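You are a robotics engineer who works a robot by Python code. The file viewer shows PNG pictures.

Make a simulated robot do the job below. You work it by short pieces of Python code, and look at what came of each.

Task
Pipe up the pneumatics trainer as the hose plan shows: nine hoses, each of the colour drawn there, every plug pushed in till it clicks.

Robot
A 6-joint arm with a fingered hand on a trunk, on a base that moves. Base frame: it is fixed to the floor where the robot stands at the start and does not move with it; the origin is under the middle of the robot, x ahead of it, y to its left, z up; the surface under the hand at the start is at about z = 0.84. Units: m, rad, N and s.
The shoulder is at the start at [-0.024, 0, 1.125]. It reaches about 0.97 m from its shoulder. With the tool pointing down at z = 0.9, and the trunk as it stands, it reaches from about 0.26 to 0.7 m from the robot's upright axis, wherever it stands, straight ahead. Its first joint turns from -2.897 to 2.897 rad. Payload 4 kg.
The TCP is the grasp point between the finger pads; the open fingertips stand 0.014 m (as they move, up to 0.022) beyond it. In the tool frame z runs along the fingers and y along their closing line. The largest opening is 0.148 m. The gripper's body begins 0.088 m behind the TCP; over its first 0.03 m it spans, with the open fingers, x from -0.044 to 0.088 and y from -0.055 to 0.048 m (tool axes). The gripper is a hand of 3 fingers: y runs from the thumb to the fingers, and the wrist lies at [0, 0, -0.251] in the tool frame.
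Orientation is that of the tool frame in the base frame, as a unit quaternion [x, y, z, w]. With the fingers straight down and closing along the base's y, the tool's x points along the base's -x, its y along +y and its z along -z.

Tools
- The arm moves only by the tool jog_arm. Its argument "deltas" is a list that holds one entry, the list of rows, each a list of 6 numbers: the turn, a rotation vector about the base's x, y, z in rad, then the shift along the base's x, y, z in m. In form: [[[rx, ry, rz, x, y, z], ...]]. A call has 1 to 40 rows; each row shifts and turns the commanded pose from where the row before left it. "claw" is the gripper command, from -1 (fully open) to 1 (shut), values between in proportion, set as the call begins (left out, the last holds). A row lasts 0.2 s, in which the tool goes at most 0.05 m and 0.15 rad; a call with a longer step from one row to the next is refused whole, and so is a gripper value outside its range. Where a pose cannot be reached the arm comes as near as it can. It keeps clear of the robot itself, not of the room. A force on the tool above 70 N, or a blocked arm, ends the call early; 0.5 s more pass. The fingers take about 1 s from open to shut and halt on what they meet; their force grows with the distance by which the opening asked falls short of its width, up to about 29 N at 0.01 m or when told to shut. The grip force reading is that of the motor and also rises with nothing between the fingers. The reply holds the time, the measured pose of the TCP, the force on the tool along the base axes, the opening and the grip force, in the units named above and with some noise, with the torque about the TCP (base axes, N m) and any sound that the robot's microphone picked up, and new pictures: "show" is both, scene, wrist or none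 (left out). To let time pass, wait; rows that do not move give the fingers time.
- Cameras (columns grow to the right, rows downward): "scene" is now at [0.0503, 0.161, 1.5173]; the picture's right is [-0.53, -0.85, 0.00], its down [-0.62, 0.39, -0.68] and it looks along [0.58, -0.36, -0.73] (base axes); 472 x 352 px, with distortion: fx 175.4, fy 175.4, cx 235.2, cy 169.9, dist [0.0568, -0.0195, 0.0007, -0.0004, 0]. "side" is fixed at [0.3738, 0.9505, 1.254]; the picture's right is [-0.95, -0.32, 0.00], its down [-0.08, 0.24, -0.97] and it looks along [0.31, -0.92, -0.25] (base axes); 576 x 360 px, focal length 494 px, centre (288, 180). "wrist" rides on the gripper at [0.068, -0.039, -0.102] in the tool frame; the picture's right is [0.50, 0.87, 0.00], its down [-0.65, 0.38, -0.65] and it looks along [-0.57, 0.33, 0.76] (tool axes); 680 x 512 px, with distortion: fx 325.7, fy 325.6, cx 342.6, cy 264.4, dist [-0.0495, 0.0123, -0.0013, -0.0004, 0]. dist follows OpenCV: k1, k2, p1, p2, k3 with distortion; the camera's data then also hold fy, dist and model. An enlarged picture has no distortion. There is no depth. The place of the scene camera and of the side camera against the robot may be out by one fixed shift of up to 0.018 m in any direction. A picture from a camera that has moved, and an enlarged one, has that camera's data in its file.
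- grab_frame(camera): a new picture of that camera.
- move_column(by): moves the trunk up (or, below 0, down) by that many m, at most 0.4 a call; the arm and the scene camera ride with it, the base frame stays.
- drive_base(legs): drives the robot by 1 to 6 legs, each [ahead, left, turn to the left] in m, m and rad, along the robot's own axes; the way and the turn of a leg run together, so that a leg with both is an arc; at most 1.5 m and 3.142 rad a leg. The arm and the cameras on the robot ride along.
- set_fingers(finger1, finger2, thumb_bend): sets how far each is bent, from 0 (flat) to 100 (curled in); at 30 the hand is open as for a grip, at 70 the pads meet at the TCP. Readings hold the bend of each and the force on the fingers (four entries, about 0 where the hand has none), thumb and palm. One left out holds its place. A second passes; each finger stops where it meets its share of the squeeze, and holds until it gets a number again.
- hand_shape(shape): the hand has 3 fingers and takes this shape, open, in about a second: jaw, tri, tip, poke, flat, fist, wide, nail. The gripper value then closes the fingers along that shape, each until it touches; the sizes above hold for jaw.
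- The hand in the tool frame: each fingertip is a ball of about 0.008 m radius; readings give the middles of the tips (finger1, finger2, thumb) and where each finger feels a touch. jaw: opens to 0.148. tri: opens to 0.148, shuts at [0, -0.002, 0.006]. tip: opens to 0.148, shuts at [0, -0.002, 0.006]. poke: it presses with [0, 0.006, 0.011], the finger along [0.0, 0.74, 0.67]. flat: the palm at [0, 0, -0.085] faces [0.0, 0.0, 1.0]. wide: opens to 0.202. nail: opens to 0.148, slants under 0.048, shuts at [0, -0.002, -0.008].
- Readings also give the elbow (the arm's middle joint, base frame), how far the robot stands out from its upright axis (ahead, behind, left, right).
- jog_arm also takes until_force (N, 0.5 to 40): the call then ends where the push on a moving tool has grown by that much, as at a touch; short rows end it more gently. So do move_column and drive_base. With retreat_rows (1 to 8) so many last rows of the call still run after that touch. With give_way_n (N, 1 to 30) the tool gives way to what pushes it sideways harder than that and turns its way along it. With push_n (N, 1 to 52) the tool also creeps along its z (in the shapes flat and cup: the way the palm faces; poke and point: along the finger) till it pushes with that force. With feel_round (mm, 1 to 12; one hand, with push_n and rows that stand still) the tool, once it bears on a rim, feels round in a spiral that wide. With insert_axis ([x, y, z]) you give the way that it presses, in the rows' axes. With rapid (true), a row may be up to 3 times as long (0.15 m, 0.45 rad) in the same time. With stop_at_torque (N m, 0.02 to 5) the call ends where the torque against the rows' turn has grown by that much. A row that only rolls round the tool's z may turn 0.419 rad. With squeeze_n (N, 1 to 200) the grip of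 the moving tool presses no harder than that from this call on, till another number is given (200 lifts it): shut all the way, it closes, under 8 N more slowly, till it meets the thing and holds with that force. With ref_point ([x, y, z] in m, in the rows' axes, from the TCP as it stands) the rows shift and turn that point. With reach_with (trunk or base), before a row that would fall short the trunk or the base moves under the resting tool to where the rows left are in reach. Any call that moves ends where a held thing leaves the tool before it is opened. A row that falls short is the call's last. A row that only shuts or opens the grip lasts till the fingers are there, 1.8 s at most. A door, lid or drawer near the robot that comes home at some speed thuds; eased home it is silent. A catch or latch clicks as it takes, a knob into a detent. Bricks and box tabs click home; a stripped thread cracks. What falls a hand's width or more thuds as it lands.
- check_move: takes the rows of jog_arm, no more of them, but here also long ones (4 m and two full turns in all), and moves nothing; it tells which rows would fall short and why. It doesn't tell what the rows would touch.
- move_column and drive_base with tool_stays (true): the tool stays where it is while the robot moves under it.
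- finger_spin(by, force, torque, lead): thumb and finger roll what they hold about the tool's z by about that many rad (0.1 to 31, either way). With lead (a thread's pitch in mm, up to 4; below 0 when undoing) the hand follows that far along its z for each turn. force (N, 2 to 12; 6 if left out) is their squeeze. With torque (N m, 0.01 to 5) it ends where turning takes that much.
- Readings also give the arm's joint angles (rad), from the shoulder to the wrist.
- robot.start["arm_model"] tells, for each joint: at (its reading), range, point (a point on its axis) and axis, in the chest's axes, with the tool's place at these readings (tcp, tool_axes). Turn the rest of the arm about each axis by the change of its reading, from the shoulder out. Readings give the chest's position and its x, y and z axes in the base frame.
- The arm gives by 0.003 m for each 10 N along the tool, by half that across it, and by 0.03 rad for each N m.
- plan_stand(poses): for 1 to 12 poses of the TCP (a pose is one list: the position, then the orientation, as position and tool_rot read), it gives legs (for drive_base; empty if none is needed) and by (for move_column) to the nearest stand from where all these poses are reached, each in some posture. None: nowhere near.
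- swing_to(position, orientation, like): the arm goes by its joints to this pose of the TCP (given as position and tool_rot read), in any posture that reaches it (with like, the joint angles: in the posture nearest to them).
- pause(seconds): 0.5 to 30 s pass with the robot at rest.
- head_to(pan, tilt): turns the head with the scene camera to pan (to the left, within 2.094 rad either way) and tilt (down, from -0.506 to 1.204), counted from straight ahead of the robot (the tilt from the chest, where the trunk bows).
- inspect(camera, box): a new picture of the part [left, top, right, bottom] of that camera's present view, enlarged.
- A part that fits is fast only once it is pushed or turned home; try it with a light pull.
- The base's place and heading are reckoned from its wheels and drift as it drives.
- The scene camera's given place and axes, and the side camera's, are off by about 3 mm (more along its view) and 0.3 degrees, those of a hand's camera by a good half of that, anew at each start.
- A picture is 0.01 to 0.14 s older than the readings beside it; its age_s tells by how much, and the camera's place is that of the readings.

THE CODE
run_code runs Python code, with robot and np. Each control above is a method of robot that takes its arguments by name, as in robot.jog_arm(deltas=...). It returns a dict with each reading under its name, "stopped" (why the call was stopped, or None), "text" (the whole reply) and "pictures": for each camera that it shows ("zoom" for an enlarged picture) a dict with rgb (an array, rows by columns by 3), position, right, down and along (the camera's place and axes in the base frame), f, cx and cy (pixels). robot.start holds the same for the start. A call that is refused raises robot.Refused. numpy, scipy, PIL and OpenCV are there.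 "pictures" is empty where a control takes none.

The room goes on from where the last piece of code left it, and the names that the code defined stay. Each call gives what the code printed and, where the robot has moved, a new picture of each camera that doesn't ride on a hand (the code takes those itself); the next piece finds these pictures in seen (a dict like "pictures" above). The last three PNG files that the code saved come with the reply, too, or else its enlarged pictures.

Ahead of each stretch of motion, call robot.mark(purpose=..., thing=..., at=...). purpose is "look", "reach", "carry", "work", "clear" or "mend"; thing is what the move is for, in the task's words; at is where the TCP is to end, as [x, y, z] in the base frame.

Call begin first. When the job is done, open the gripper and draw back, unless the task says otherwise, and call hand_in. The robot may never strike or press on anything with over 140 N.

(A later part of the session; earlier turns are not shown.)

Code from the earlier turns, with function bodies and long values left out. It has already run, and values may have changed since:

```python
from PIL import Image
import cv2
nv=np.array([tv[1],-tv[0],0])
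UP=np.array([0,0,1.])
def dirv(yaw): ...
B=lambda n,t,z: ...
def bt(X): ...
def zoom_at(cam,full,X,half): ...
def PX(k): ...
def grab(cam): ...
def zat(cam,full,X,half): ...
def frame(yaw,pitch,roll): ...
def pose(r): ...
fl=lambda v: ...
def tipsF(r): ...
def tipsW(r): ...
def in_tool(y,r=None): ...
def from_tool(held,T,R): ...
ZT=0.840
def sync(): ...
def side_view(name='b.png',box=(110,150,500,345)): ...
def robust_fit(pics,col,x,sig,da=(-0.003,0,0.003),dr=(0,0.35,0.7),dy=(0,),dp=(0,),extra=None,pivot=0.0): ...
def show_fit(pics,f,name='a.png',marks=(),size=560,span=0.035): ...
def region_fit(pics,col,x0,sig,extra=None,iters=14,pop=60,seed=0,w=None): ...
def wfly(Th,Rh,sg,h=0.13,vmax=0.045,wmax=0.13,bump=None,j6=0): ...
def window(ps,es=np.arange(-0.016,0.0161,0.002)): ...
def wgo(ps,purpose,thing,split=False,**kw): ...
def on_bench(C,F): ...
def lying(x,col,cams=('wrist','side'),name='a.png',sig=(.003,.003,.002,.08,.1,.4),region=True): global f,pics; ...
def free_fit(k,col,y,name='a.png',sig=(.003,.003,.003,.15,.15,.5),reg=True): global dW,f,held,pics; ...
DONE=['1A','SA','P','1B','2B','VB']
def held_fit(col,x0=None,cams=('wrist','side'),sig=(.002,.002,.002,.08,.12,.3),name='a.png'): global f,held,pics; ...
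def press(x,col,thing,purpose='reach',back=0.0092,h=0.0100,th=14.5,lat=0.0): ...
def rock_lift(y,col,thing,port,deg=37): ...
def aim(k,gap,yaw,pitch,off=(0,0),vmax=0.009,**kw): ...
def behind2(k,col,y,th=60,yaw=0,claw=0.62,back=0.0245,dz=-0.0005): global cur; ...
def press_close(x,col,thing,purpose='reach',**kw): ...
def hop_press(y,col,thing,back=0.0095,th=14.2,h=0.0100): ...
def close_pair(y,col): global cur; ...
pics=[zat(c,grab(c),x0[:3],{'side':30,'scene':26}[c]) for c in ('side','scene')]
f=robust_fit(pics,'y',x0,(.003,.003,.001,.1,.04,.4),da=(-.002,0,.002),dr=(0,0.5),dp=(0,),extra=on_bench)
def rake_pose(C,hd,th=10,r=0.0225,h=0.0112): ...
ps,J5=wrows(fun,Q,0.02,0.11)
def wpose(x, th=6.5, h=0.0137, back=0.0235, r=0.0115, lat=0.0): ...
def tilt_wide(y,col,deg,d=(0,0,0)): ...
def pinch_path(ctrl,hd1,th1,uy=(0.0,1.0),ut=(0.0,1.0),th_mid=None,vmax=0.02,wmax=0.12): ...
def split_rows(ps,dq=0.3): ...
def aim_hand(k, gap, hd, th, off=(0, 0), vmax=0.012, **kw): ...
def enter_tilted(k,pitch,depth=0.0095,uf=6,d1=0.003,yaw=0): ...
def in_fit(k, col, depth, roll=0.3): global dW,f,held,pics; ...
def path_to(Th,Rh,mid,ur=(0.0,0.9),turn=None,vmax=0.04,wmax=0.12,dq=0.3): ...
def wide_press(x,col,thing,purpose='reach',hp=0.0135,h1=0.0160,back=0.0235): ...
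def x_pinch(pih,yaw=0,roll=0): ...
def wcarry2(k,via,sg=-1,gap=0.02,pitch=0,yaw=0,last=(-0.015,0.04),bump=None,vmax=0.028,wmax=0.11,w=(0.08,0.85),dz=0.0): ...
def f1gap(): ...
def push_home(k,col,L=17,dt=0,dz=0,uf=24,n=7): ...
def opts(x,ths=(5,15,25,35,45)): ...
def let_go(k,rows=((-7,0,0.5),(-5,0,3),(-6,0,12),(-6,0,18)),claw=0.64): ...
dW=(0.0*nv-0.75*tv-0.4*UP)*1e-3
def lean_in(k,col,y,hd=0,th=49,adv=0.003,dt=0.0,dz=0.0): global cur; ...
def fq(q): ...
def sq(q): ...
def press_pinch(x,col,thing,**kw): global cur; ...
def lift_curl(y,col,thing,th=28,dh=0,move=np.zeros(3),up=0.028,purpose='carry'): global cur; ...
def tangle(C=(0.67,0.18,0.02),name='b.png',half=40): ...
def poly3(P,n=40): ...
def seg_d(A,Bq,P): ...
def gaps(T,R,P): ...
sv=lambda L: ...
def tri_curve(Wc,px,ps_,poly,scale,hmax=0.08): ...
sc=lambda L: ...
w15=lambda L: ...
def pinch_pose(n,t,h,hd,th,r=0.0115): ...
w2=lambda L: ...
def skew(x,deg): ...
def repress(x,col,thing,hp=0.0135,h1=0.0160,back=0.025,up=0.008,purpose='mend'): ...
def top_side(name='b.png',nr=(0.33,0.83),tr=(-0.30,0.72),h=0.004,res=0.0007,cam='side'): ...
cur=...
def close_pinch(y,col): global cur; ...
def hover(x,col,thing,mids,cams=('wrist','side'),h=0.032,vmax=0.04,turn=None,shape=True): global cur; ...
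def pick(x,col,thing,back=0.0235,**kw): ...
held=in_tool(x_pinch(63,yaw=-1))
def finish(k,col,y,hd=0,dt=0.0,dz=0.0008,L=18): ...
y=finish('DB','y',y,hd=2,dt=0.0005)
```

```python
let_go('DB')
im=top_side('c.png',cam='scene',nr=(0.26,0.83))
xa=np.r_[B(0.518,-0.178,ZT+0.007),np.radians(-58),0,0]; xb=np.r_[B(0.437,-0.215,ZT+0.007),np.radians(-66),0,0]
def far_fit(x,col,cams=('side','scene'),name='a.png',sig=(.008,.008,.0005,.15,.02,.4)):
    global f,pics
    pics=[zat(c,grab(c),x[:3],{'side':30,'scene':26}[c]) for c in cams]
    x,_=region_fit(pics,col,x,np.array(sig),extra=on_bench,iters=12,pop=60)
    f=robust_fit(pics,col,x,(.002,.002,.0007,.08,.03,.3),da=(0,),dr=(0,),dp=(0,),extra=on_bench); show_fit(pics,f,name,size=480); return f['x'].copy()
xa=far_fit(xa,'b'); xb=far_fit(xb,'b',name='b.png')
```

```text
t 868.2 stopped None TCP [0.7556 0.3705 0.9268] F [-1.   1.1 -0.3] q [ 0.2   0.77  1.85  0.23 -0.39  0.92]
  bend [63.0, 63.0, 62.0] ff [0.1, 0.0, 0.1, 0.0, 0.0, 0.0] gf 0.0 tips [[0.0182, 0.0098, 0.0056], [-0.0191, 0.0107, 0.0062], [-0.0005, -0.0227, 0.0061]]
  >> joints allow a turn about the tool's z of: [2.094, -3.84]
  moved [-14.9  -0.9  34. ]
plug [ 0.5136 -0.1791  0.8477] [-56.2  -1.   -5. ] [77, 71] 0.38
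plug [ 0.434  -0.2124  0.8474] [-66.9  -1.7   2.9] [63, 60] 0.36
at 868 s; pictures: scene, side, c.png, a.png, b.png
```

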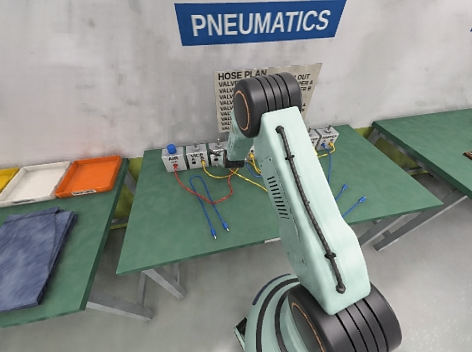

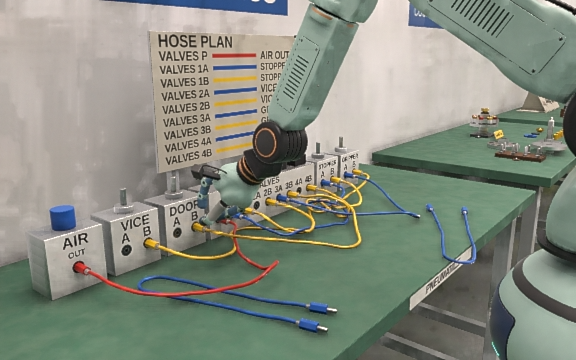

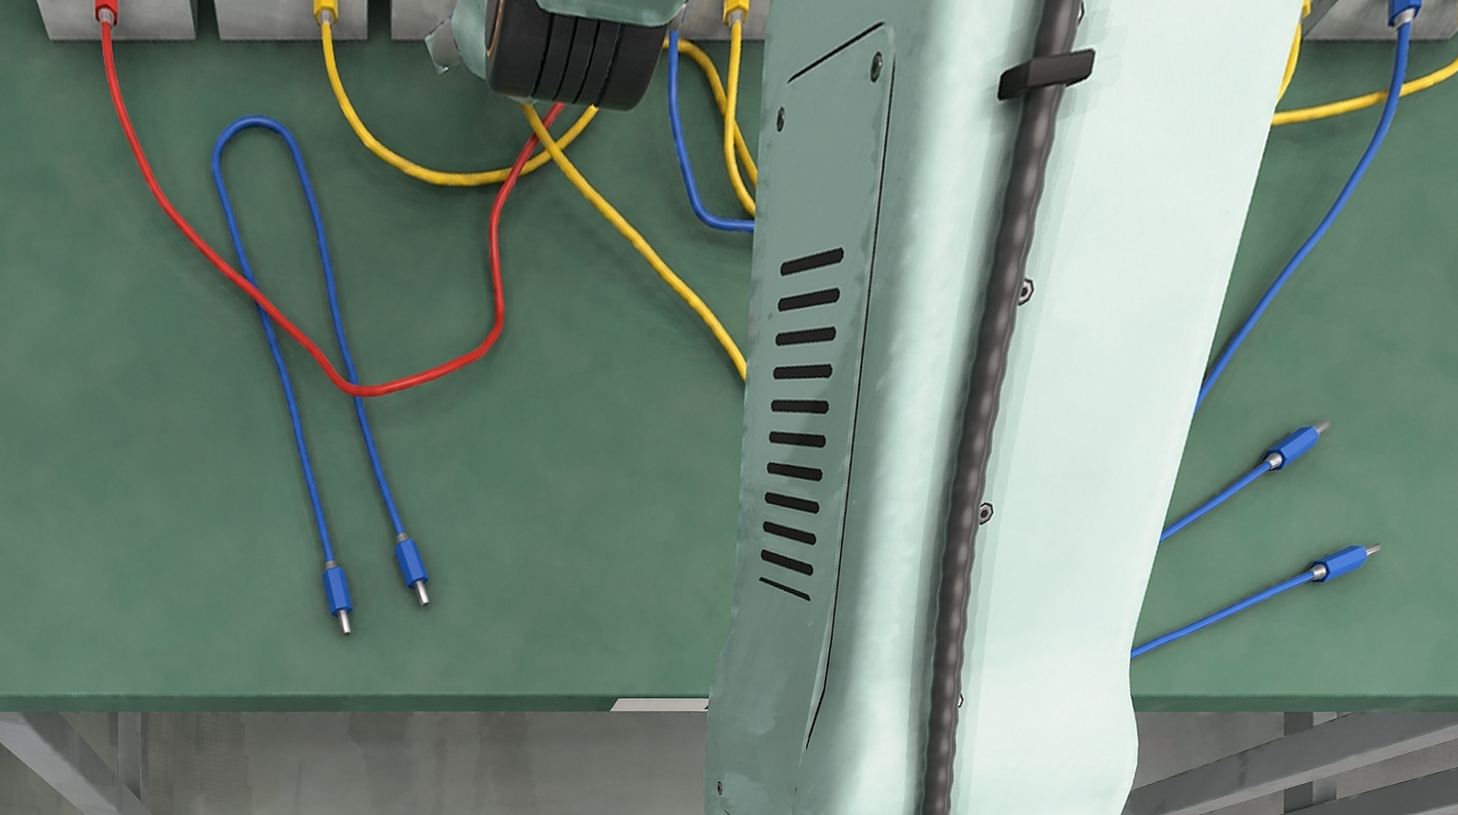

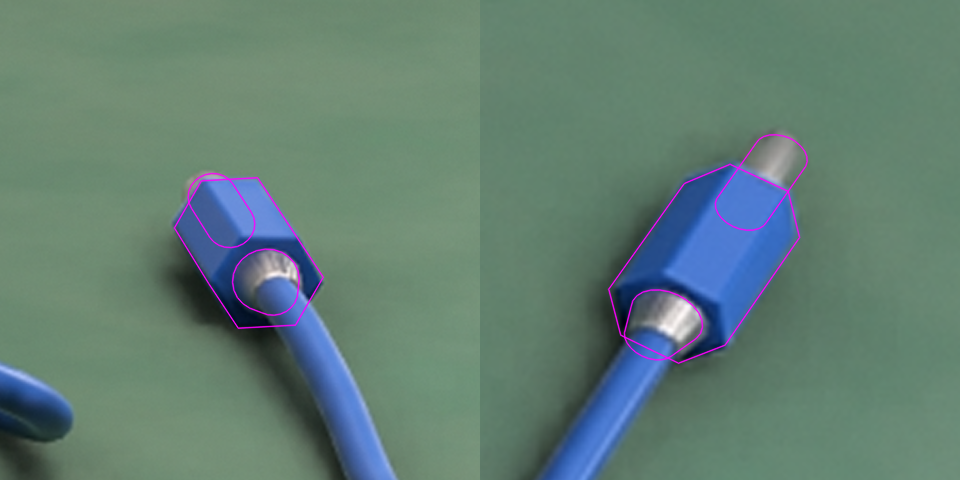

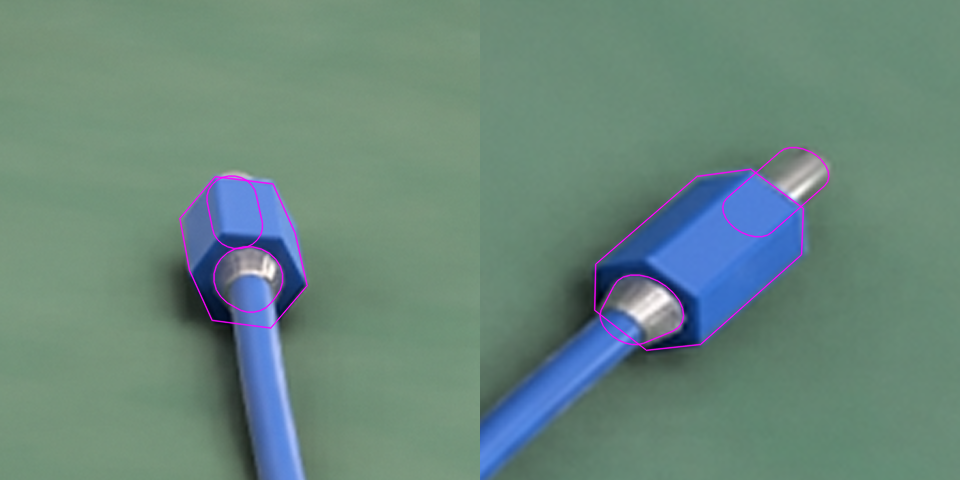

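```python
x=xa.copy(); Th,Rh=wpose(x,th=5,h=0.0137+0.032)
ps=wfly(Th,Rh,+1,h=0.16,vmax=0.045,wmax=0.12); print(J5.round(2),f1gap())
n_,e_=window(ps,np.arange(-0.044,0.0441,0.004)); print([round(p[0][2]-ZT,3) for p in ps])
if n_>=4:
    robot.mark(purpose='reach',thing='blue hose plug for DOOR A',at=fl(Th))
    cur=robot.set_fingers(finger1=52,finger2=64,thumb_bend=64); sync()
    if wgo(ps,'reach','blue hose plug for DOOR A'):
        print(tipsF(cur).round(1).tolist()); x=lying(x,'b',cams=('wrist',),sig=(.003,.003,.0005,.05,.02,.2))
```

```text
q [ 0.2   0.77  1.85  0.23 -0.4   0.93] -> [1.18 0.91 1.42 0.08 0.7  1.15] margin [0.51 3.  ] rows 17 clear [0.068 0.034]
[-0.39 -0.34 -0.29 -0.25 -0.18 -0.06  0.07  0.18  0.25  0.3   0.35  0.42  0.5   0.58  0.67  0.7   0.7 ] [np.float64(17.9), np.float64(18.6)]
.........####..........
[np.float64(0.098), np.float64(0.112), np.float64(0.122), np.float64(0.128), np.float64(0.133), np.float64(0.136), np.float64(0.138), np.float64(0.138), np.float64(0.137), np.float64(0.135), np.float64(0.131), np.float64(0.126), np.float64(0.117), np.float64(0.105), np.float64(0.086), np.float64(0.064), np.float64(0.052)]
.........####..........
t 873.6 stopped None TCP [ 0.5029 -0.1635  0.8897] F [-0.2  0.3  0. ] q [1.18 0.91 1.42 0.08 0.7  1.15]
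  bend [52.0, 64.0, 64.0] ff [0.0, 0.0, 0.0, 0.0, 0.0, 0.1] gf 0.1 tips [[0.035, 0.0206, 0.0061], [-0.017, 0.01, 0.0063], [0.0001, -0.0193, 0.006]]
  >> joints allow a turn about the tool's z of: [1.745, -4.014]
  miss mm [-0.5  0.4 -2.5] mrad [ 4.3 -0.5 -4.9]
[[40.6, -0.3, 6.1], [-9.7, -17.2, 6.3], [-9.6, 16.8, 6.0]]
plug [ 0.5158 -0.181   0.8481] [-56.1  -3.3   3.5] [163] 0.27
[[20.8, -0.4, 41.6], [-29.4, -17.0, 37.2], [-29.1, 16.9, 37.5]] [49.6 45.3 45.6]
at 874 s; pictures: scene, side, a.png
```

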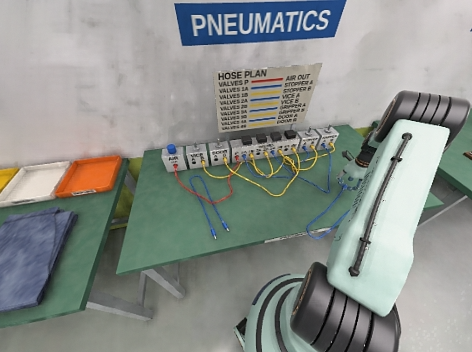

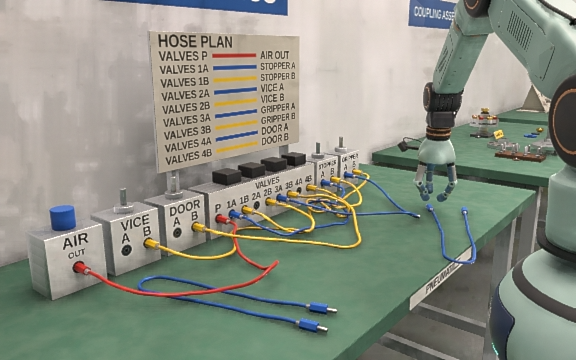

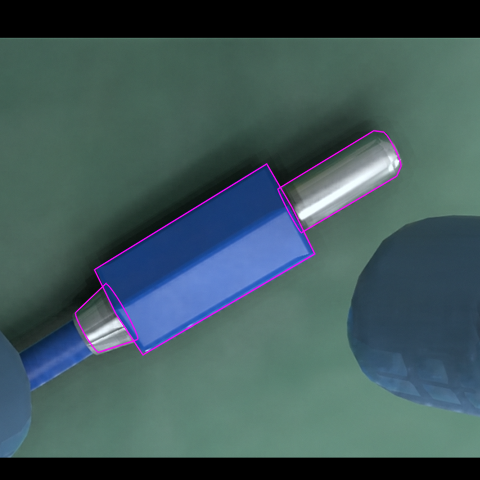

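```python
y,ok=pick(x,'b','blue hose plug for DOOR A'); print(ok)
```

```text
tilt 3.2 [[22.8, -0.1, 16.0], [-27.4, -16.9, 13.0], [-27.3, 17.0, 13.3]]
audit {'n': 6.0, 'err': 0.0, 'lim': 1.069, 'j5': 0.711, 'dq': 0.019, 'box': 0.194, 'table': 0.002} q_end [1.18 0.99 1.36 0.09 0.71 1.15]
t 875.0 stopped None TCP [ 0.5051 -0.166   0.8603] F [-0.3  0.6  3.4] q [1.18 0.98 1.37 0.09 0.7  1.14]
  bend [52.0, 64.0, 64.0] ff [2.7, 0.0, 0.1, 0.1, 0.1, 0.0] gf 1.6 tips [[0.0356, 0.0215, 0.0061], [-0.017, 0.01, 0.0063], [0.0001, -0.0193, 0.006]]
  >> touch: [[0.0358, 0.0205, 0.015], -, -]
  >> joints allow a turn about the tool's z of: [1.745, -4.014]
  miss mm [-0.8 -0.1  0.5] mrad [-5.  -2.4  1.2]
  touch f1 [41.3  0.1 15. ] h 10.3
plug [ 0.5155 -0.1819  0.85  ] [-54.2 -12.   -2.2] [131] 0.26
[[23.3, -0.2, 9.6], [-28.3, -14.9, 6.1], [-27.1, 19.0, 6.4]] [19.6 16.1 16.4]
pitched [[20.8, -0.2, 14.3], [-29.0, -14.9, 0.0], [-27.9, 19.0, 0.6]]
CHECK [-28.4114   2.0028   0.3255] 2.200776394526466
False
at 875 s; pictures: scene, side, a.png
```

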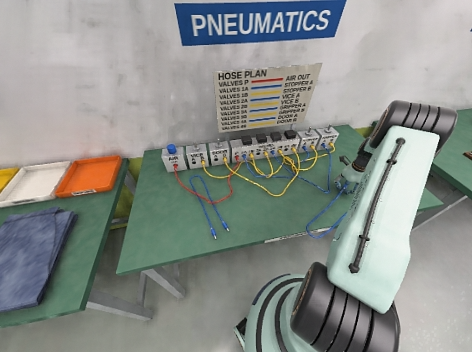

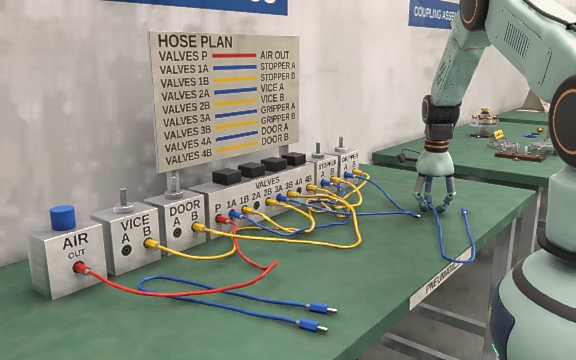

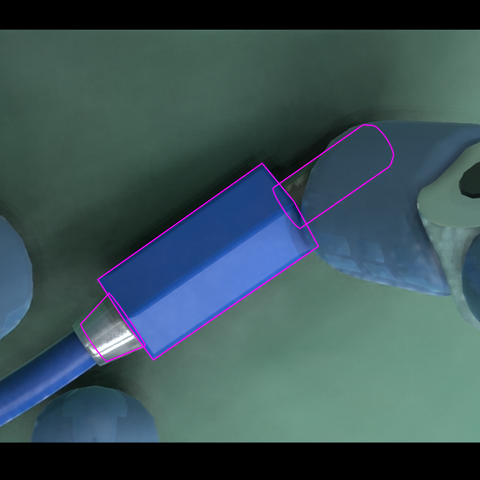

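```python
y0=y.copy(); y0[2]+=0.001
y2=held_fit('b',x0=y0,cams=('wrist',),sig=(.001,.001,.003,.03,.05,.2),name='a.png'); print(((tipsW(cur)[:,2]-ZT)*1e3).round(1),round((y2[2]-ZT)*1e3,1))
```

```text
plug [ 0.5155 -0.1819  0.85  ] [-53.9 -11.6  -1.8] [131] 0.26
tips [[20.8, -0.9, 12.6], [-29.2, -15.4, -1.3], [-27.9, 18.5, -0.7]] pitch in hand 74.6 yaw 2.1
[18.2 14.6 14.9] 10.0
at 875 s; pictures: a.png
```

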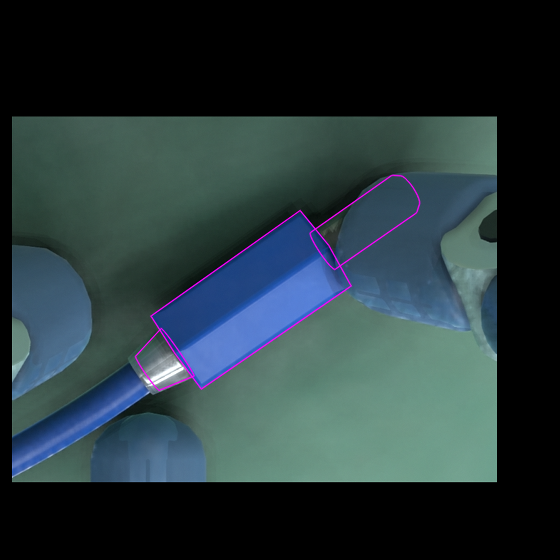

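```python
y,sep=close_pinch(y2,'b')
if sep>17.5: y=lift_curl(y,'b','blue hose plug to DOOR A',th=22,dh=2,up=0.034,move=0.008*dirv(y[3]+0.5))
```

```text
t 876.7 stopped None TCP [ 0.505  -0.1656  0.8606] F [-0.1  0.3  3.6] q [1.18 0.98 1.38 0.09 0.7  1.14]
  bend [52.0, 67.0, 70.0] ff [3.0, 0.0, 0.0, 0.1, 0.1, 0.1] gf 1.6 tips [[0.0356, 0.0215, 0.0061], [-0.0097, 0.0069, 0.0065], [0.0009, -0.0101, 0.007]]
  >> mean force: [0.1, -0.06, 2.49]
  >> touch: [[0.0374, 0.021, 0.0142], -, -]
[[41.6, -0.8, 6.1], [-5.0, -10.8, 6.5], [-4.3, 9.2, 7.0]] sep 20.0
plug [ 0.5154 -0.1815  0.85  ] [-54.5 -12.2  -0.1] [125] 0.27
tips [[20.6, -0.6, 12.7], [-24.3, -9.4, -0.5], [-23.0, 10.6, -0.7]] pitch in hand 74.1 yaw 1.4
audit {'n': 5.0, 'err': 0.0, 'lim': 0.863, 'j5': 0.224, 'dq': 0.149, 'box': 0.199, 'table': 0.009} q_end [1.16 0.81 1.7  0.08 0.22 1.1 ]
t 878.1 stopped None TCP [ 0.5112 -0.1671  0.8949] F [-0.3 -0.   0.2] q [1.16 0.81 1.7  0.06 0.23 1.13]
  bend [52.0, 67.0, 70.0] ff [0.0, 0.0, 0.0, 0.1, 0.0, 0.1] gf 0.1 tips [[0.0348, 0.0204, 0.0062], [-0.0097, 0.0069, 0.0065], [0.0009, -0.0101, 0.007]]
  >> joints allow a turn about the tool's z of: [1.92, -4.014]
  miss mm [-0.1 -0.5 -1.5] mrad [ 1.9  8.1 -2.8]
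t 879.3 stopped None TCP [ 0.5111 -0.1672  0.8947] F [0.4 0.7 0.3] q [1.16 0.81 1.71 0.08 0.22 1.1 ]
  bend [56.0, 67.0, 70.0] ff [0.7, 0.0, 0.1, 0.1, 0.0, 0.0] gf 0.2 tips [[0.0288, 0.0167, 0.0086], [-0.0097, 0.0069, 0.0065], [0.0009, -0.0101, 0.007]]
  >> mean force: [0.09, 0.02, -0.4]
  >> touch: [[0.0277, 0.0156, 0.016], -, -]
[[33.3, -0.1, 8.6], [-5.0, -10.8, 6.5], [-4.3, 9.2, 7.0]]
plug [ 0.5228 -0.1862  0.8865] [-53.2   1.6  21.3] [48] 0.35
tips [[11.8, 1.6, 13.5], [-24.6, -9.5, 2.0], [-24.0, 10.5, 1.9]] pitch in hand 69.5 yaw -0.5
at 879 s; pictures: scene, side, b.png, a.png
```

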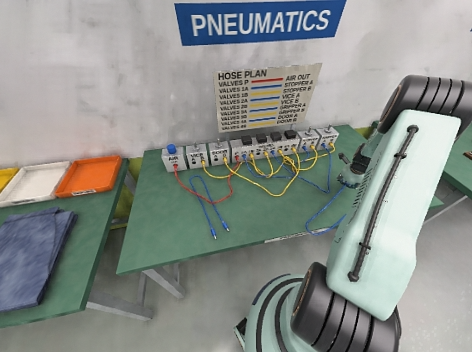

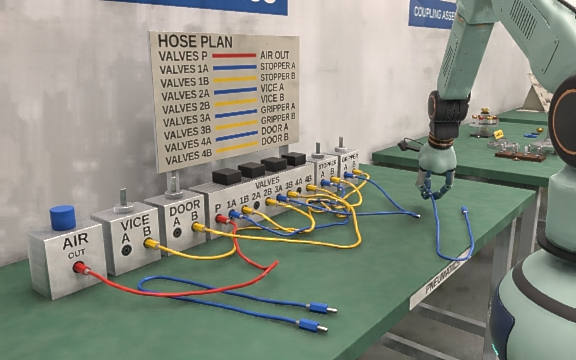

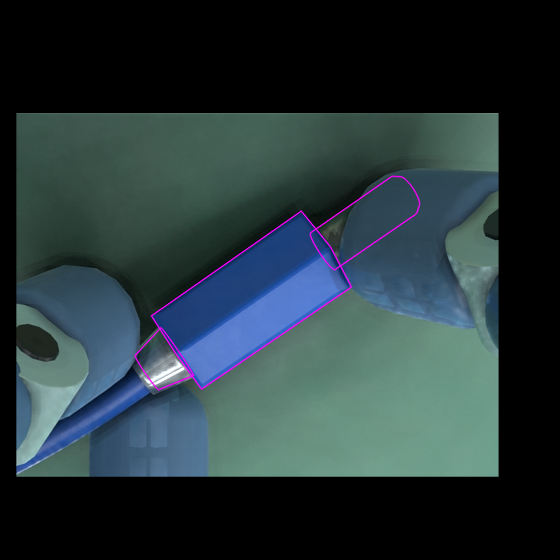

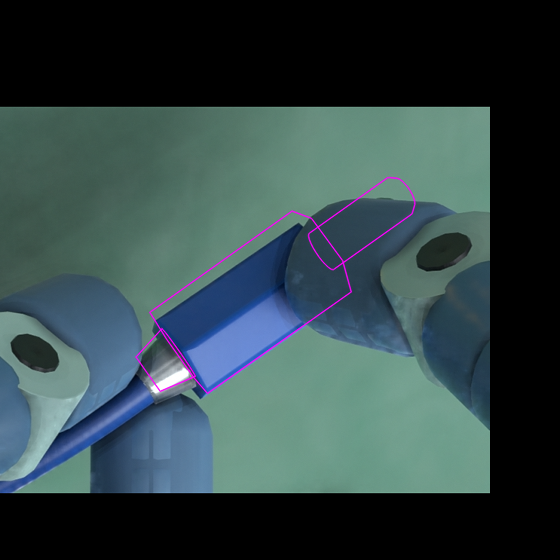

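```python
held=in_tool(x_pinch(64,yaw=-2))
ps=wcarry2('DA',[(0.60,-0.21,0.98),(0.78,-0.05,1.01),(0.70,0.28,1.0),(0.66,0.43,0.96)],sg=-1,pitch=13,yaw=4,gap=0.024,dz=0.012,last=(-0.025,0.03),vmax=0.026,wmax=0.085,w=(0.05,0.8),bump=(-0.0,0,-0.15))
print(J5.round(2)); print(window(ps,np.arange(-0.044,0.0441,0.004)))
print([round(float(np.hypot(*(bt(from_tool(held,*p)[:3])[:2]-[0.32,0.10]))),2) for p in ps])
```

```text
q [1.16 0.81 1.71 0.09 0.22 1.09] -> [ 0.14  0.8   1.81  0.25 -0.23  0.9 ] margin [0.51 3.  ] rows 30 clear [0.037 0.033]
   [ 0.531 -0.187  0.897] [-54.  -3.   0.] 0.218
   [ 0.591 -0.163  0.942] [-47.   2.   0.] 0.186
   [ 0.639 -0.104  0.967] [-39.   4.  -1.] 0.153
   [ 0.669 -0.031  0.979] [-30.   6.  -2.] 0.126
   [0.688 0.047 0.985] [-22.   7.  -3.] 0.111
   [0.697 0.127 0.984] [-14.   9.  -3.] 0.103
   [0.701 0.206 0.98 ] [-8. 11. -3.] 0.098
   [0.702 0.285 0.969] [-2. 12. -3.] 0.094
   [0.705 0.362 0.95 ] [ 2. 12. -1.] 0.086
   [0.734 0.416 0.909] [ 4. 13.  1.] 0.055
   [0.752 0.417 0.89 ] [ 4. 13.  1.] 0.037
[ 0.22  0.22  0.22  0.21  0.21  0.2   0.19  0.18  0.16  0.14  0.12  0.1   0.07  0.04  0.01 -0.02 -0.05 -0.08 -0.11 -0.13 -0.16 -0.18 -0.19 -0.21 -0.22 -0.23
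 -0.23 -0.23 -0.23 -0.23]
...........###.........
(3, np.float64(0.004000000000000045))
[0.36, 0.37, 0.37, 0.38, 0.38, 0.38, 0.38, 0.38, 0.37, 0.37, 0.37, 0.37, 0.37, 0.37, 0.37, 0.38, 0.38, 0.39, 0.4, 0.4, 0.41, 0.42, 0.44, 0.45, 0.47, 0.48, 0.5, 0.52, 0.53, 0.54]
at 879 s; pictures: scene, side
```

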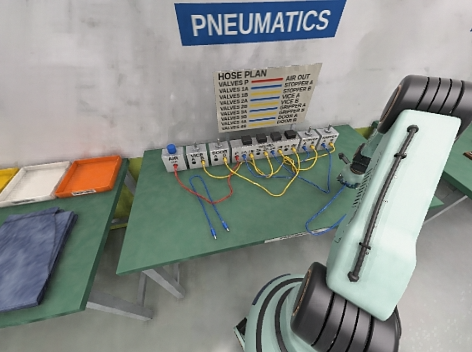

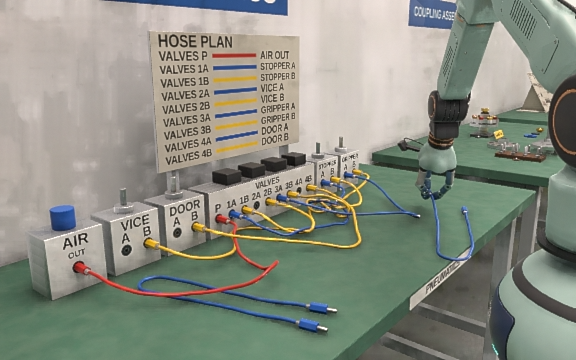

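```python
ps=wcarry2('DA',[(0.60,-0.21,0.98),(0.79,-0.06,1.01),(0.70,0.28,1.0),(0.66,0.43,0.96)],sg=-1,pitch=13,yaw=4,gap=0.024,dz=0.012,last=(-0.025,0.03),vmax=0.028,wmax=0.10,w=(0.03,0.9),bump=(-0.0,-0.24,-0.38))
print(J5.round(2)); print(window(ps,np.arange(-0.044,0.0441,0.004)))
```

```text
q [1.16 0.81 1.71 0.09 0.22 1.09] -> [ 0.14  0.8   1.81  0.25 -0.23  0.9 ] margin [0.47 3.  ] rows 28 clear [0.037 0.033]
   [ 0.531 -0.187  0.898] [-54.  -3.   0.] 0.217
   [ 0.598 -0.16   0.945] [-43.   4.  -2.] 0.185
   [ 0.648 -0.093  0.97 ] [-30.  11.  -6.] 0.144
   [ 0.679 -0.012  0.982] [-18.  15. -11.] 0.119
   [0.695 0.073 0.985] [ -8.  16. -14.] 0.106
   [0.702 0.159 0.983] [  1.  16. -15.] 0.099
   [0.703 0.245 0.975] [  8.  15. -14.] 0.096
   [0.703 0.328 0.96 ] [ 11.  15. -10.] 0.091
   [0.717 0.403 0.928] [ 8. 13. -3.] 0.074
   [0.752 0.417 0.89 ] [ 4. 13.  1.] 0.037
   [0.752 0.417 0.89 ] [ 4. 13.  1.] 0.037
[ 0.22  0.21  0.19  0.15  0.1   0.04 -0.02 -0.09 -0.14 -0.19 -0.22 -0.24 -0.26 -0.28 -0.29 -0.29 -0.3  -0.31 -0.31 -0.31 -0.31 -0.3  -0.29 -0.28 -0.26 -0.23
 -0.23 -0.23]
..........#####........
(5, np.float64(0.004000000000000045))
at 879 s; pictures: scene, side
```

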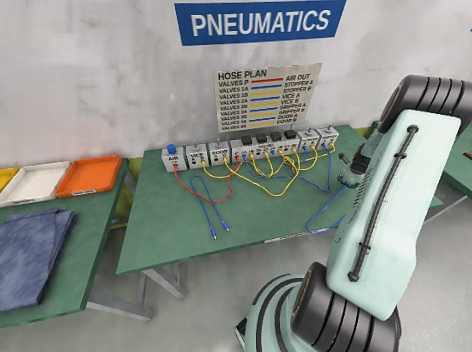

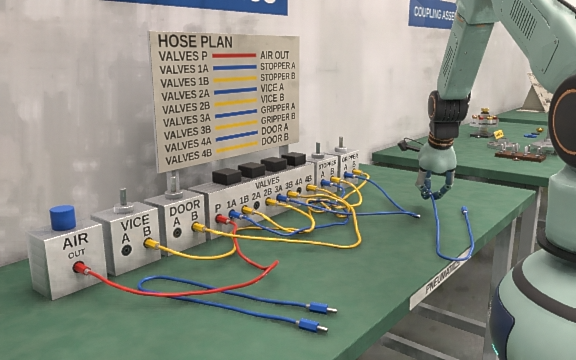

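```python
if wgo(ps,'carry','blue hose plug to DOOR A'):
    print(tipsF(cur).round(1).tolist())
    Image.fromarray(grab('wrist')['rgb']).save('b.png'); side_view('c.png')
    y=free_fit('DA','b',from_tool(held,*pose(cur))); print(dW*1e3)
```

```text
..........#####........
t 885.5 stopped None TCP [0.7293 0.4175 0.8905] F [ 0.7  0.2 -0.2] q [ 0.14  0.8   1.81  0.24 -0.22  0.91]
  bend [56.0, 67.0, 70.0] ff [2.1, 0.0, 0.1, 0.0, 0.0, 0.0] gf 1.4 tips [[0.028, 0.0162, 0.0081], [-0.0097, 0.0069, 0.0065], [0.0009, -0.0101, 0.007]]
  >> touch: [[0.0276, 0.0172, 0.0171], -, -]
  >> joints allow a turn about the tool's z of: [2.094, -3.84]
  miss mm [-0.1  1.2 -1.8] mrad [0.9 6.7 6.4]
[[32.3, -0.0, 8.1], [-5.0, -10.8, 6.5], [-4.3, 9.2, 7.0]]
  wrist reg [ 1.5 -0.4 -1.5] [('DA', np.float64(11.15), 72)]
   side reg [-0. -0.  0.] 1
plug [0.7533 0.4185 0.8877] [ 2.9 11.   2.6] [87, 49] 0.35
tip vs port [-22.3   0.8   8.5]
tips [[10.5, 1.5, 14.4], [-22.6, -10.9, -1.7], [-22.9, 9.2, -1.5]]
[ 1.269  -0.9249 -1.5233]
at 886 s; pictures: scene, side, b.png, c.png, a.png
```

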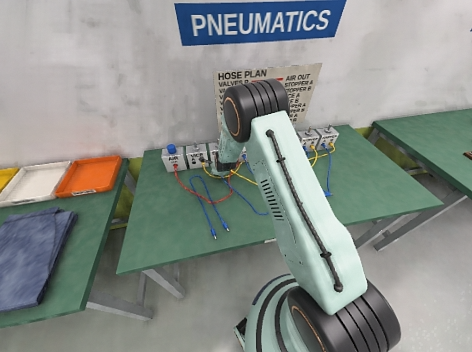

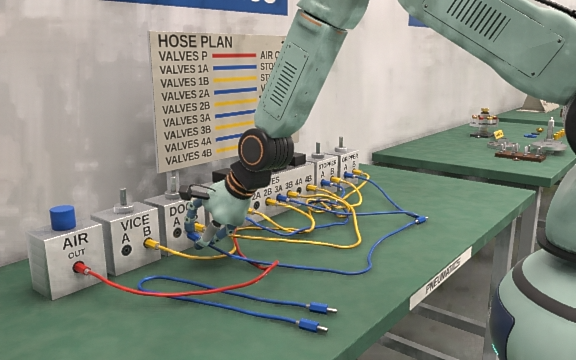

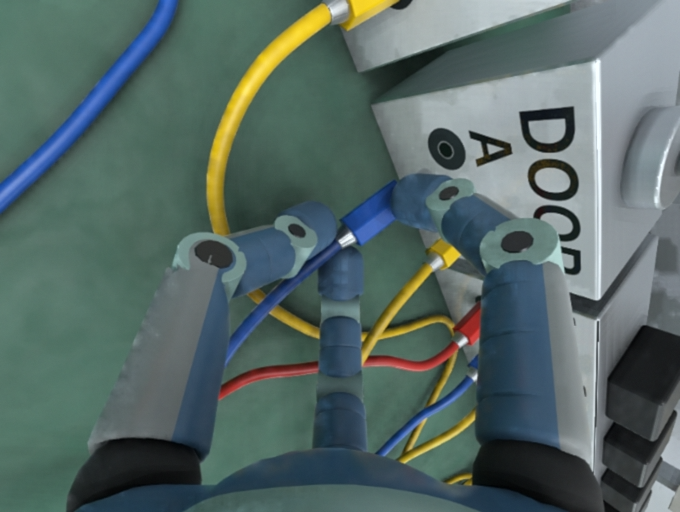

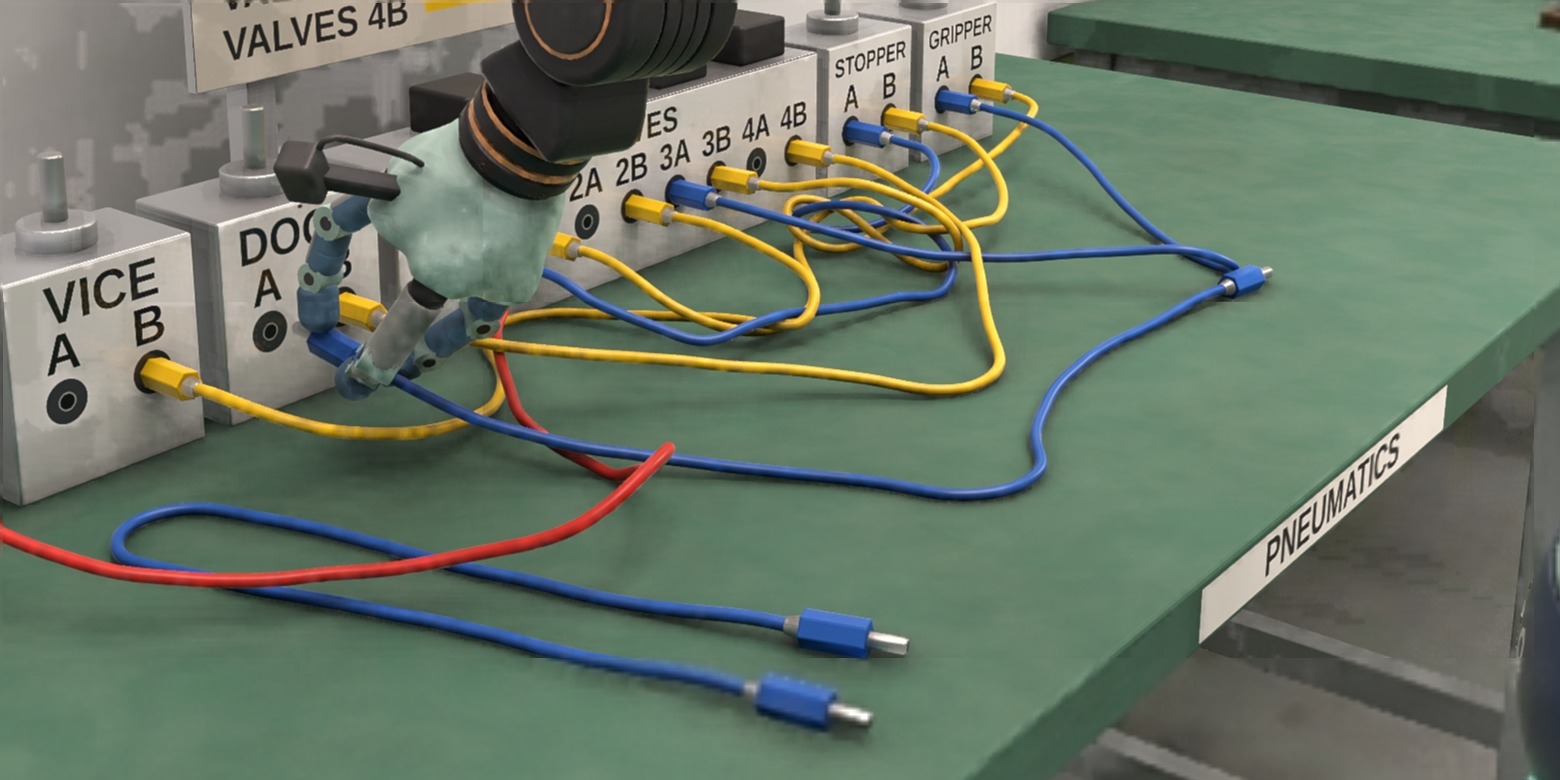

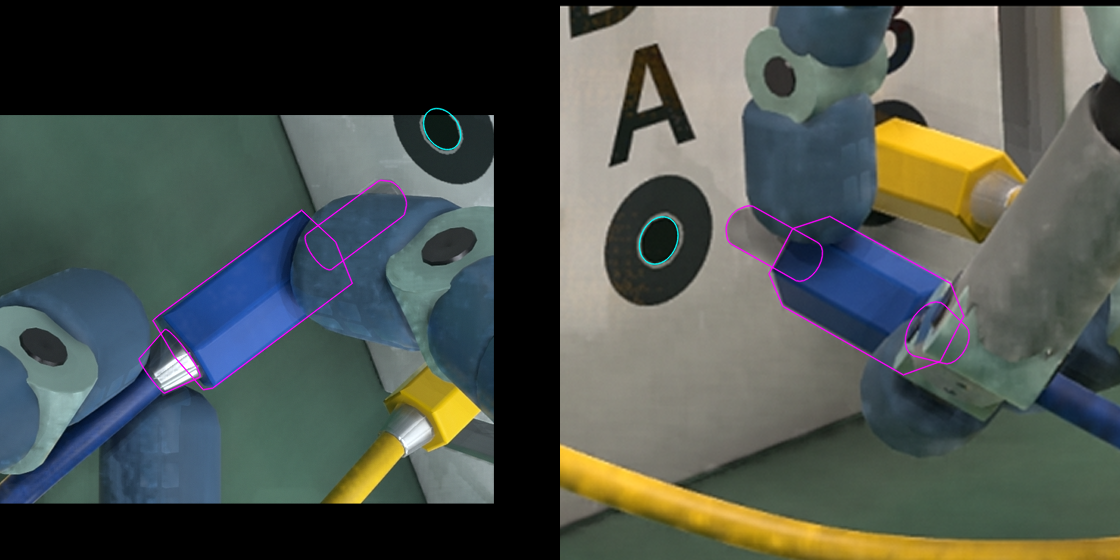

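```python
robot.mark(purpose='carry',thing='blue hose plug to DOOR A',at=fl(pose(cur)[0]+0.016*nv-0.009*UP))
if aim('DA',0.006,2,12,off=(0,-0.0005),box=-0.01):
    y=free_fit('DA','b',from_tool(held,*pose(cur))); print(dW*1e3,f1gap())
```

```text
audit {'n': 4.0, 'err': 0.0, 'lim': 0.76, 'j5': 0.226, 'dq': 0.025, 'box': 0.031, 'table': 0.018} q_end [ 0.14  0.85  1.75  0.27 -0.23  0.89]
t 886.6 stopped None TCP [0.7462 0.417  0.8796] F [ 0.1 -0.5  0.3] q [ 0.14  0.85  1.75  0.3  -0.22  0.86]
  bend [56.0, 67.0, 70.0] ff [2.2, 0.0, 0.2, 0.0, 0.0, 0.0] gf 1.4 tips [[0.028, 0.0162, 0.0081], [-0.0097, 0.0069, 0.0065], [0.0009, -0.0101, 0.007]]
  >> touch: [[0.0267, 0.0161, 0.0173], -, -]
  >> joints allow a turn about the tool's z of: [2.094, -3.84]
  miss mm [ 0.8 -0.6 -1.9] mrad [-6.6  0.7  1.9]
  wrist reg [0.  0.1 0.2] [('DA', np.float64(11.0), 46)]
   side reg [-0. -0.  0.] 2
plug [0.77   0.4172 0.8775] [ 3.1 12.3  1.3] [95, 56] 0.4
tip vs port [-5.7 -0.3 -1. ]
tips [[10.1, 2.0, 15.1], [-23.3, -10.0, -0.6], [-23.3, 10.1, -0.5]]
[0.0705 0.0561 0.2085] [np.float64(14.6), np.float64(14.8)]
at 887 s; pictures: scene, side, a.png
```

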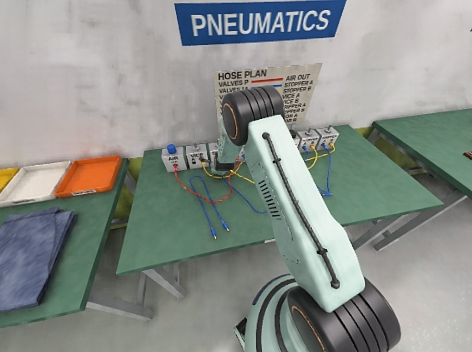

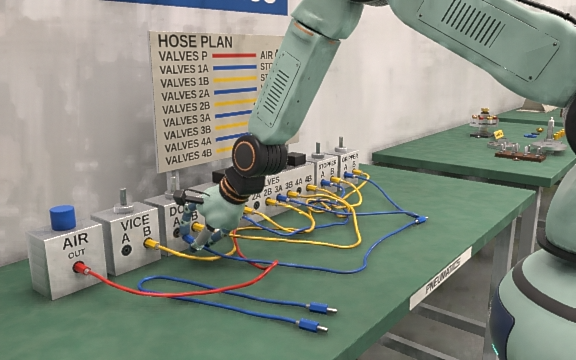

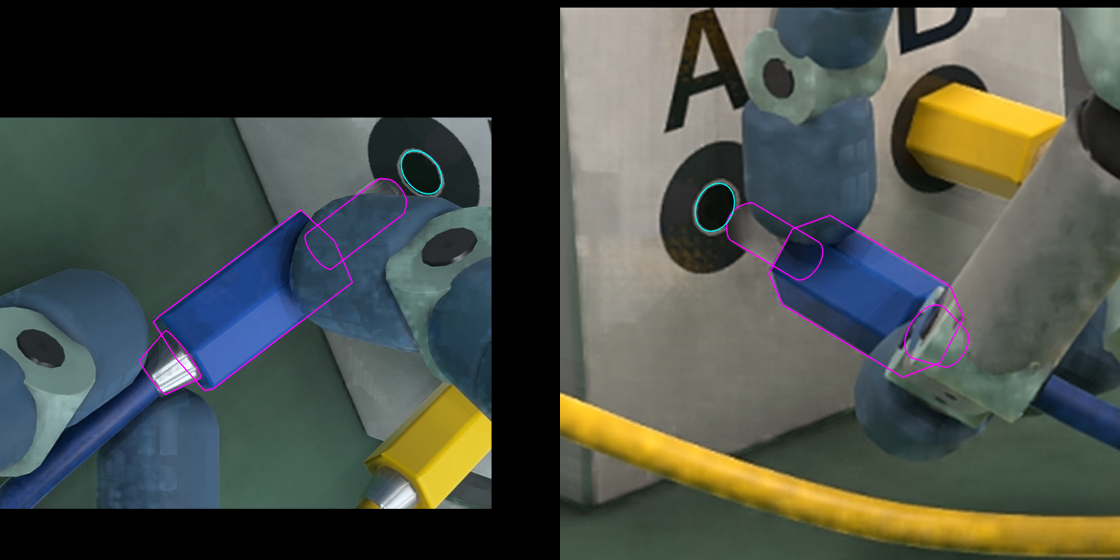

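```python
enter_tilted('DA',12.3,depth=0.0075,uf=6,d1=0.003,yaw=2.5)
y=in_fit('DA','b',0.006,roll=y[5]%1.047); print(f1gap())
```

```text
audit {'n': 8.0, 'err': 0.0, 'lim': 0.826, 'j5': 0.175, 'dq': 0.029, 'box': 0.014, 'table': 0.021} q_end [ 0.14  0.85  1.7   0.42 -0.17  0.74]
side [  0.      -2.2289 -11.1415]
t 888.5 stopped None TCP [0.7567 0.4209 0.8925] F [-4.6  0.3 -0.8] q [ 0.14  0.84  1.71  0.39 -0.18  0.78]
  bend [59.0, 67.0, 70.0] ff [0.1, 0.0, 0.0, 0.0, 0.1, 0.1] gf 0.0 tips [[0.025, 0.0135, 0.007], [-0.0097, 0.0069, 0.0065], [0.0009, -0.0101, 0.007]]
  >> joints allow a turn about the tool's z of: [2.269, -3.84]
  miss mm [-2.9  1.1  0.2] mrad [ 8.1 -1.  -1.4]
[[28.4, 0.8, 7.0], [-5.0, -10.8, 6.5], [-4.3, 9.2, 7.0]]
   side reg [-0.  -0.1  0.1] 1
plug [0.7812 0.4186 0.8843] [ 0.   0.6 63.1] [86, 57] 0.43
depth 6.2 tips in plug [[3.6, 4.3, 21.6], [-21.4, -9.3, 0.6], [-22.3, 10.7, 0.9]] tilt [0.  0.6]
[np.float64(5.6), np.float64(5.8)]
at 889 s; pictures: scene, side, a.png
```

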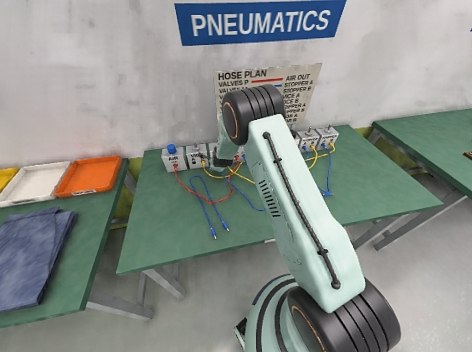

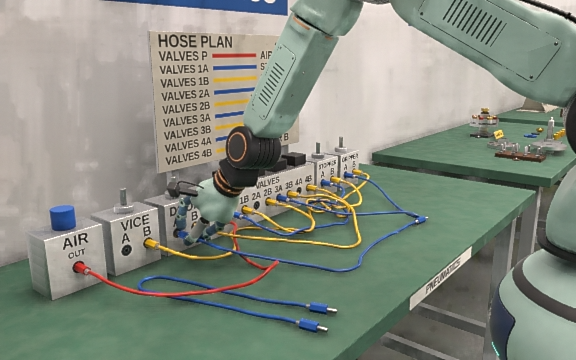

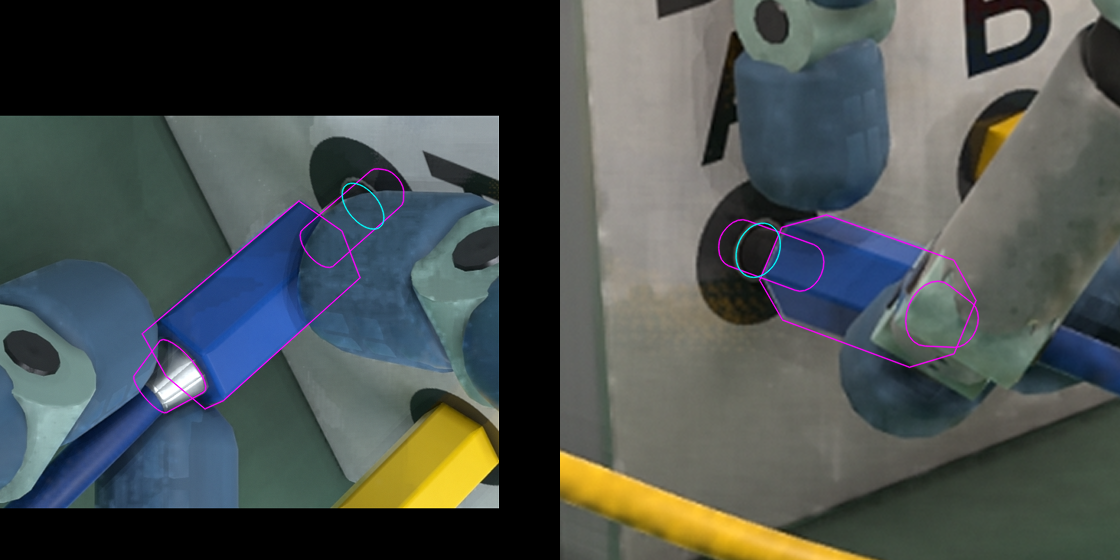

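```python
y=finish('DA','b',y,hd=3,dt=0.0,dz=0.0005,L=17)
```

```text
audit {'n': 5.0, 'err': 0.0, 'lim': 0.792, 'j5': 0.21, 'dq': 0.07, 'box': 0.014, 'table': 0.034} q_end [ 0.11  0.87  1.77  0.34 -0.42  0.87]
t 890.9 stopped None TCP [0.7616 0.4202 0.8939] F [-4.2 -0.7 -0.2] q [ 0.11  0.86  1.77  0.36 -0.42  0.85]
  bend [65.0, 68.0, 70.0] ff [0.1, 0.5, 0.1, 0.0, 0.1, 0.1] gf 0.1 tips [[0.0152, 0.009, 0.006], [-0.0104, 0.0049, 0.0069], [-0.0007, -0.0109, 0.0065]]
  >> touch: [-, [-0.0054, 0.0072, 0.0123], -]
  >> joints allow a turn about the tool's z of: [2.094, -3.84]
  miss mm [0.2 0.3 0.5] mrad [-3.4  1.6 -5. ]
  touch f2 [-1.1 -8.9 12.3] h 45.6
   side reg [-0. -0.  0.] 2
plug [0.7836 0.4192 0.8857] [0.8 0.5 1.5] [80, 38] 0.39
depth 8.6 tips in plug [[-6.8, 1.5, 18.2], [-22.1, -8.4, -0.3], [-22.7, 10.2, 0.3]] tilt [0.8 0.5]
[np.float64(15.4), np.float64(16.3)] [[17.7, -0.2, 6.0], [-6.6, -9.4, 6.9], [-6.1, 9.1, 6.5]]
t 893.0 stopped None TCP [0.7697 0.4208 0.894 ] F [-20.8  -1.1  -1. ] q [ 0.12  0.88  1.72  0.39 -0.37  0.82]
  bend [65.0, 67.0, 70.0] ff [0.1, 4.8, 0.0, 0.0, 7.3, 0.0] gf 5.7 tips [[0.0152, 0.009, 0.006], [-0.0106, 0.0063, 0.0071], [0.0008, -0.0102, 0.0063]]
  >> touch: [-, [-0.0067, 0.0071, 0.0097], [0.0025, -0.0062, 0.0102]]
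  >> joints allow a turn about the tool's z of: [2.094, -3.84]
  >> heard: snap
  touch f2 [-2.3 -9.5  9.7] h 45.8
  touch th [-0.9  6.6 10.2] h 46.4
  moved [11.1 -0.2 -0. ]
[[17.7, -0.2, 6.0], [-6.0, -10.8, 7.1], [-4.4, 9.2, 6.3]] [np.float64(4.2), np.float64(4.9)] SNAP
depth wrist 15.9 side 18.5 tips in plug [[-3.1, 1.5, 17.8], [-17.7, -9.9, -0.3], [-18.2, 10.1, 1.3]] tilt [-0.3  1. ]
['1A', 'SA', 'P', '1B', '2B', 'VB', 'SB', '3B', 'GB', '3A', 'GA', 'AIR', '4B', 'DB', 'DA']
at 893 s; pictures: scene, side, a.png
```

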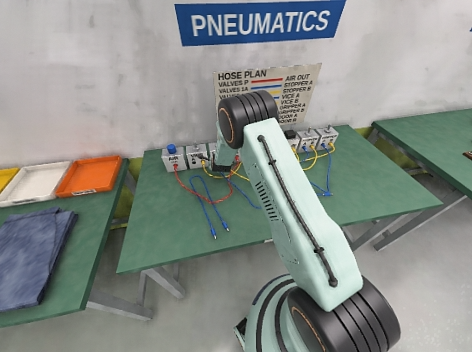

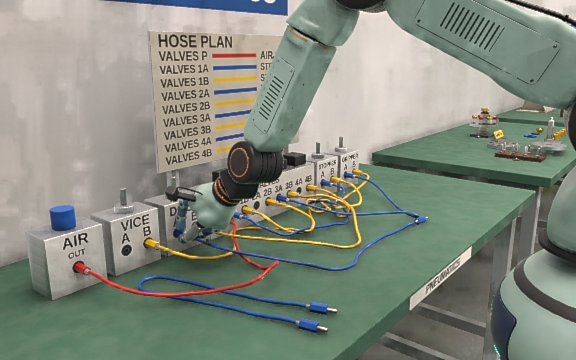

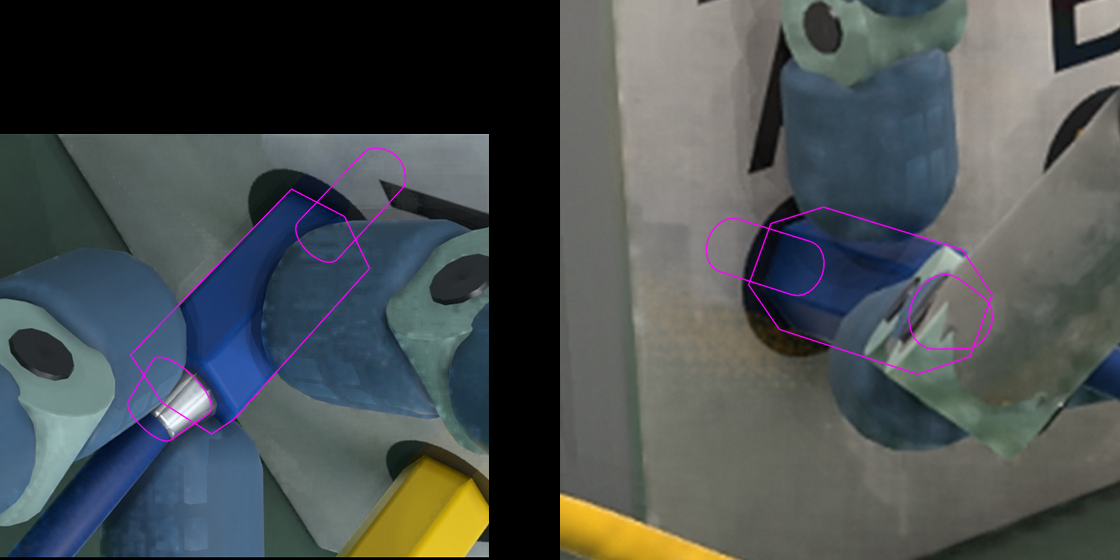

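```python
let_go('DA')
im=top_side('b.png'); im=top_side('c.png',cam='scene')
D=grab('side'); Dz=zoom_at('side',D,B(0.50,-0.07,ZT+0.007),40); Image.fromarray(cv2.resize(Dz['rgb'],None,fx=2,fy=2,interpolation=cv2.INTER_CUBIC)).save('a.png')
```

```text
t 894.4 stopped None TCP [0.7557 0.4203 0.9275] F [ 0.6  1.7 -0.3] q [ 0.11  0.78  1.82  0.4  -0.38  0.81]
  bend [63.0, 63.0, 63.0] ff [0.0, 0.0, 0.0, 0.1, 0.0, 0.0] gf 0.1 tips [[0.0177, 0.011, 0.0055], [-0.018, 0.0115, 0.0061], [0.0006, -0.0218, 0.0062]]
  >> joints allow a turn about the tool's z of: [2.094, -3.84]
  moved [-16.4   1.3  33.5]
at 894 s; pictures: scene, side, b.png, c.png, a.png
```

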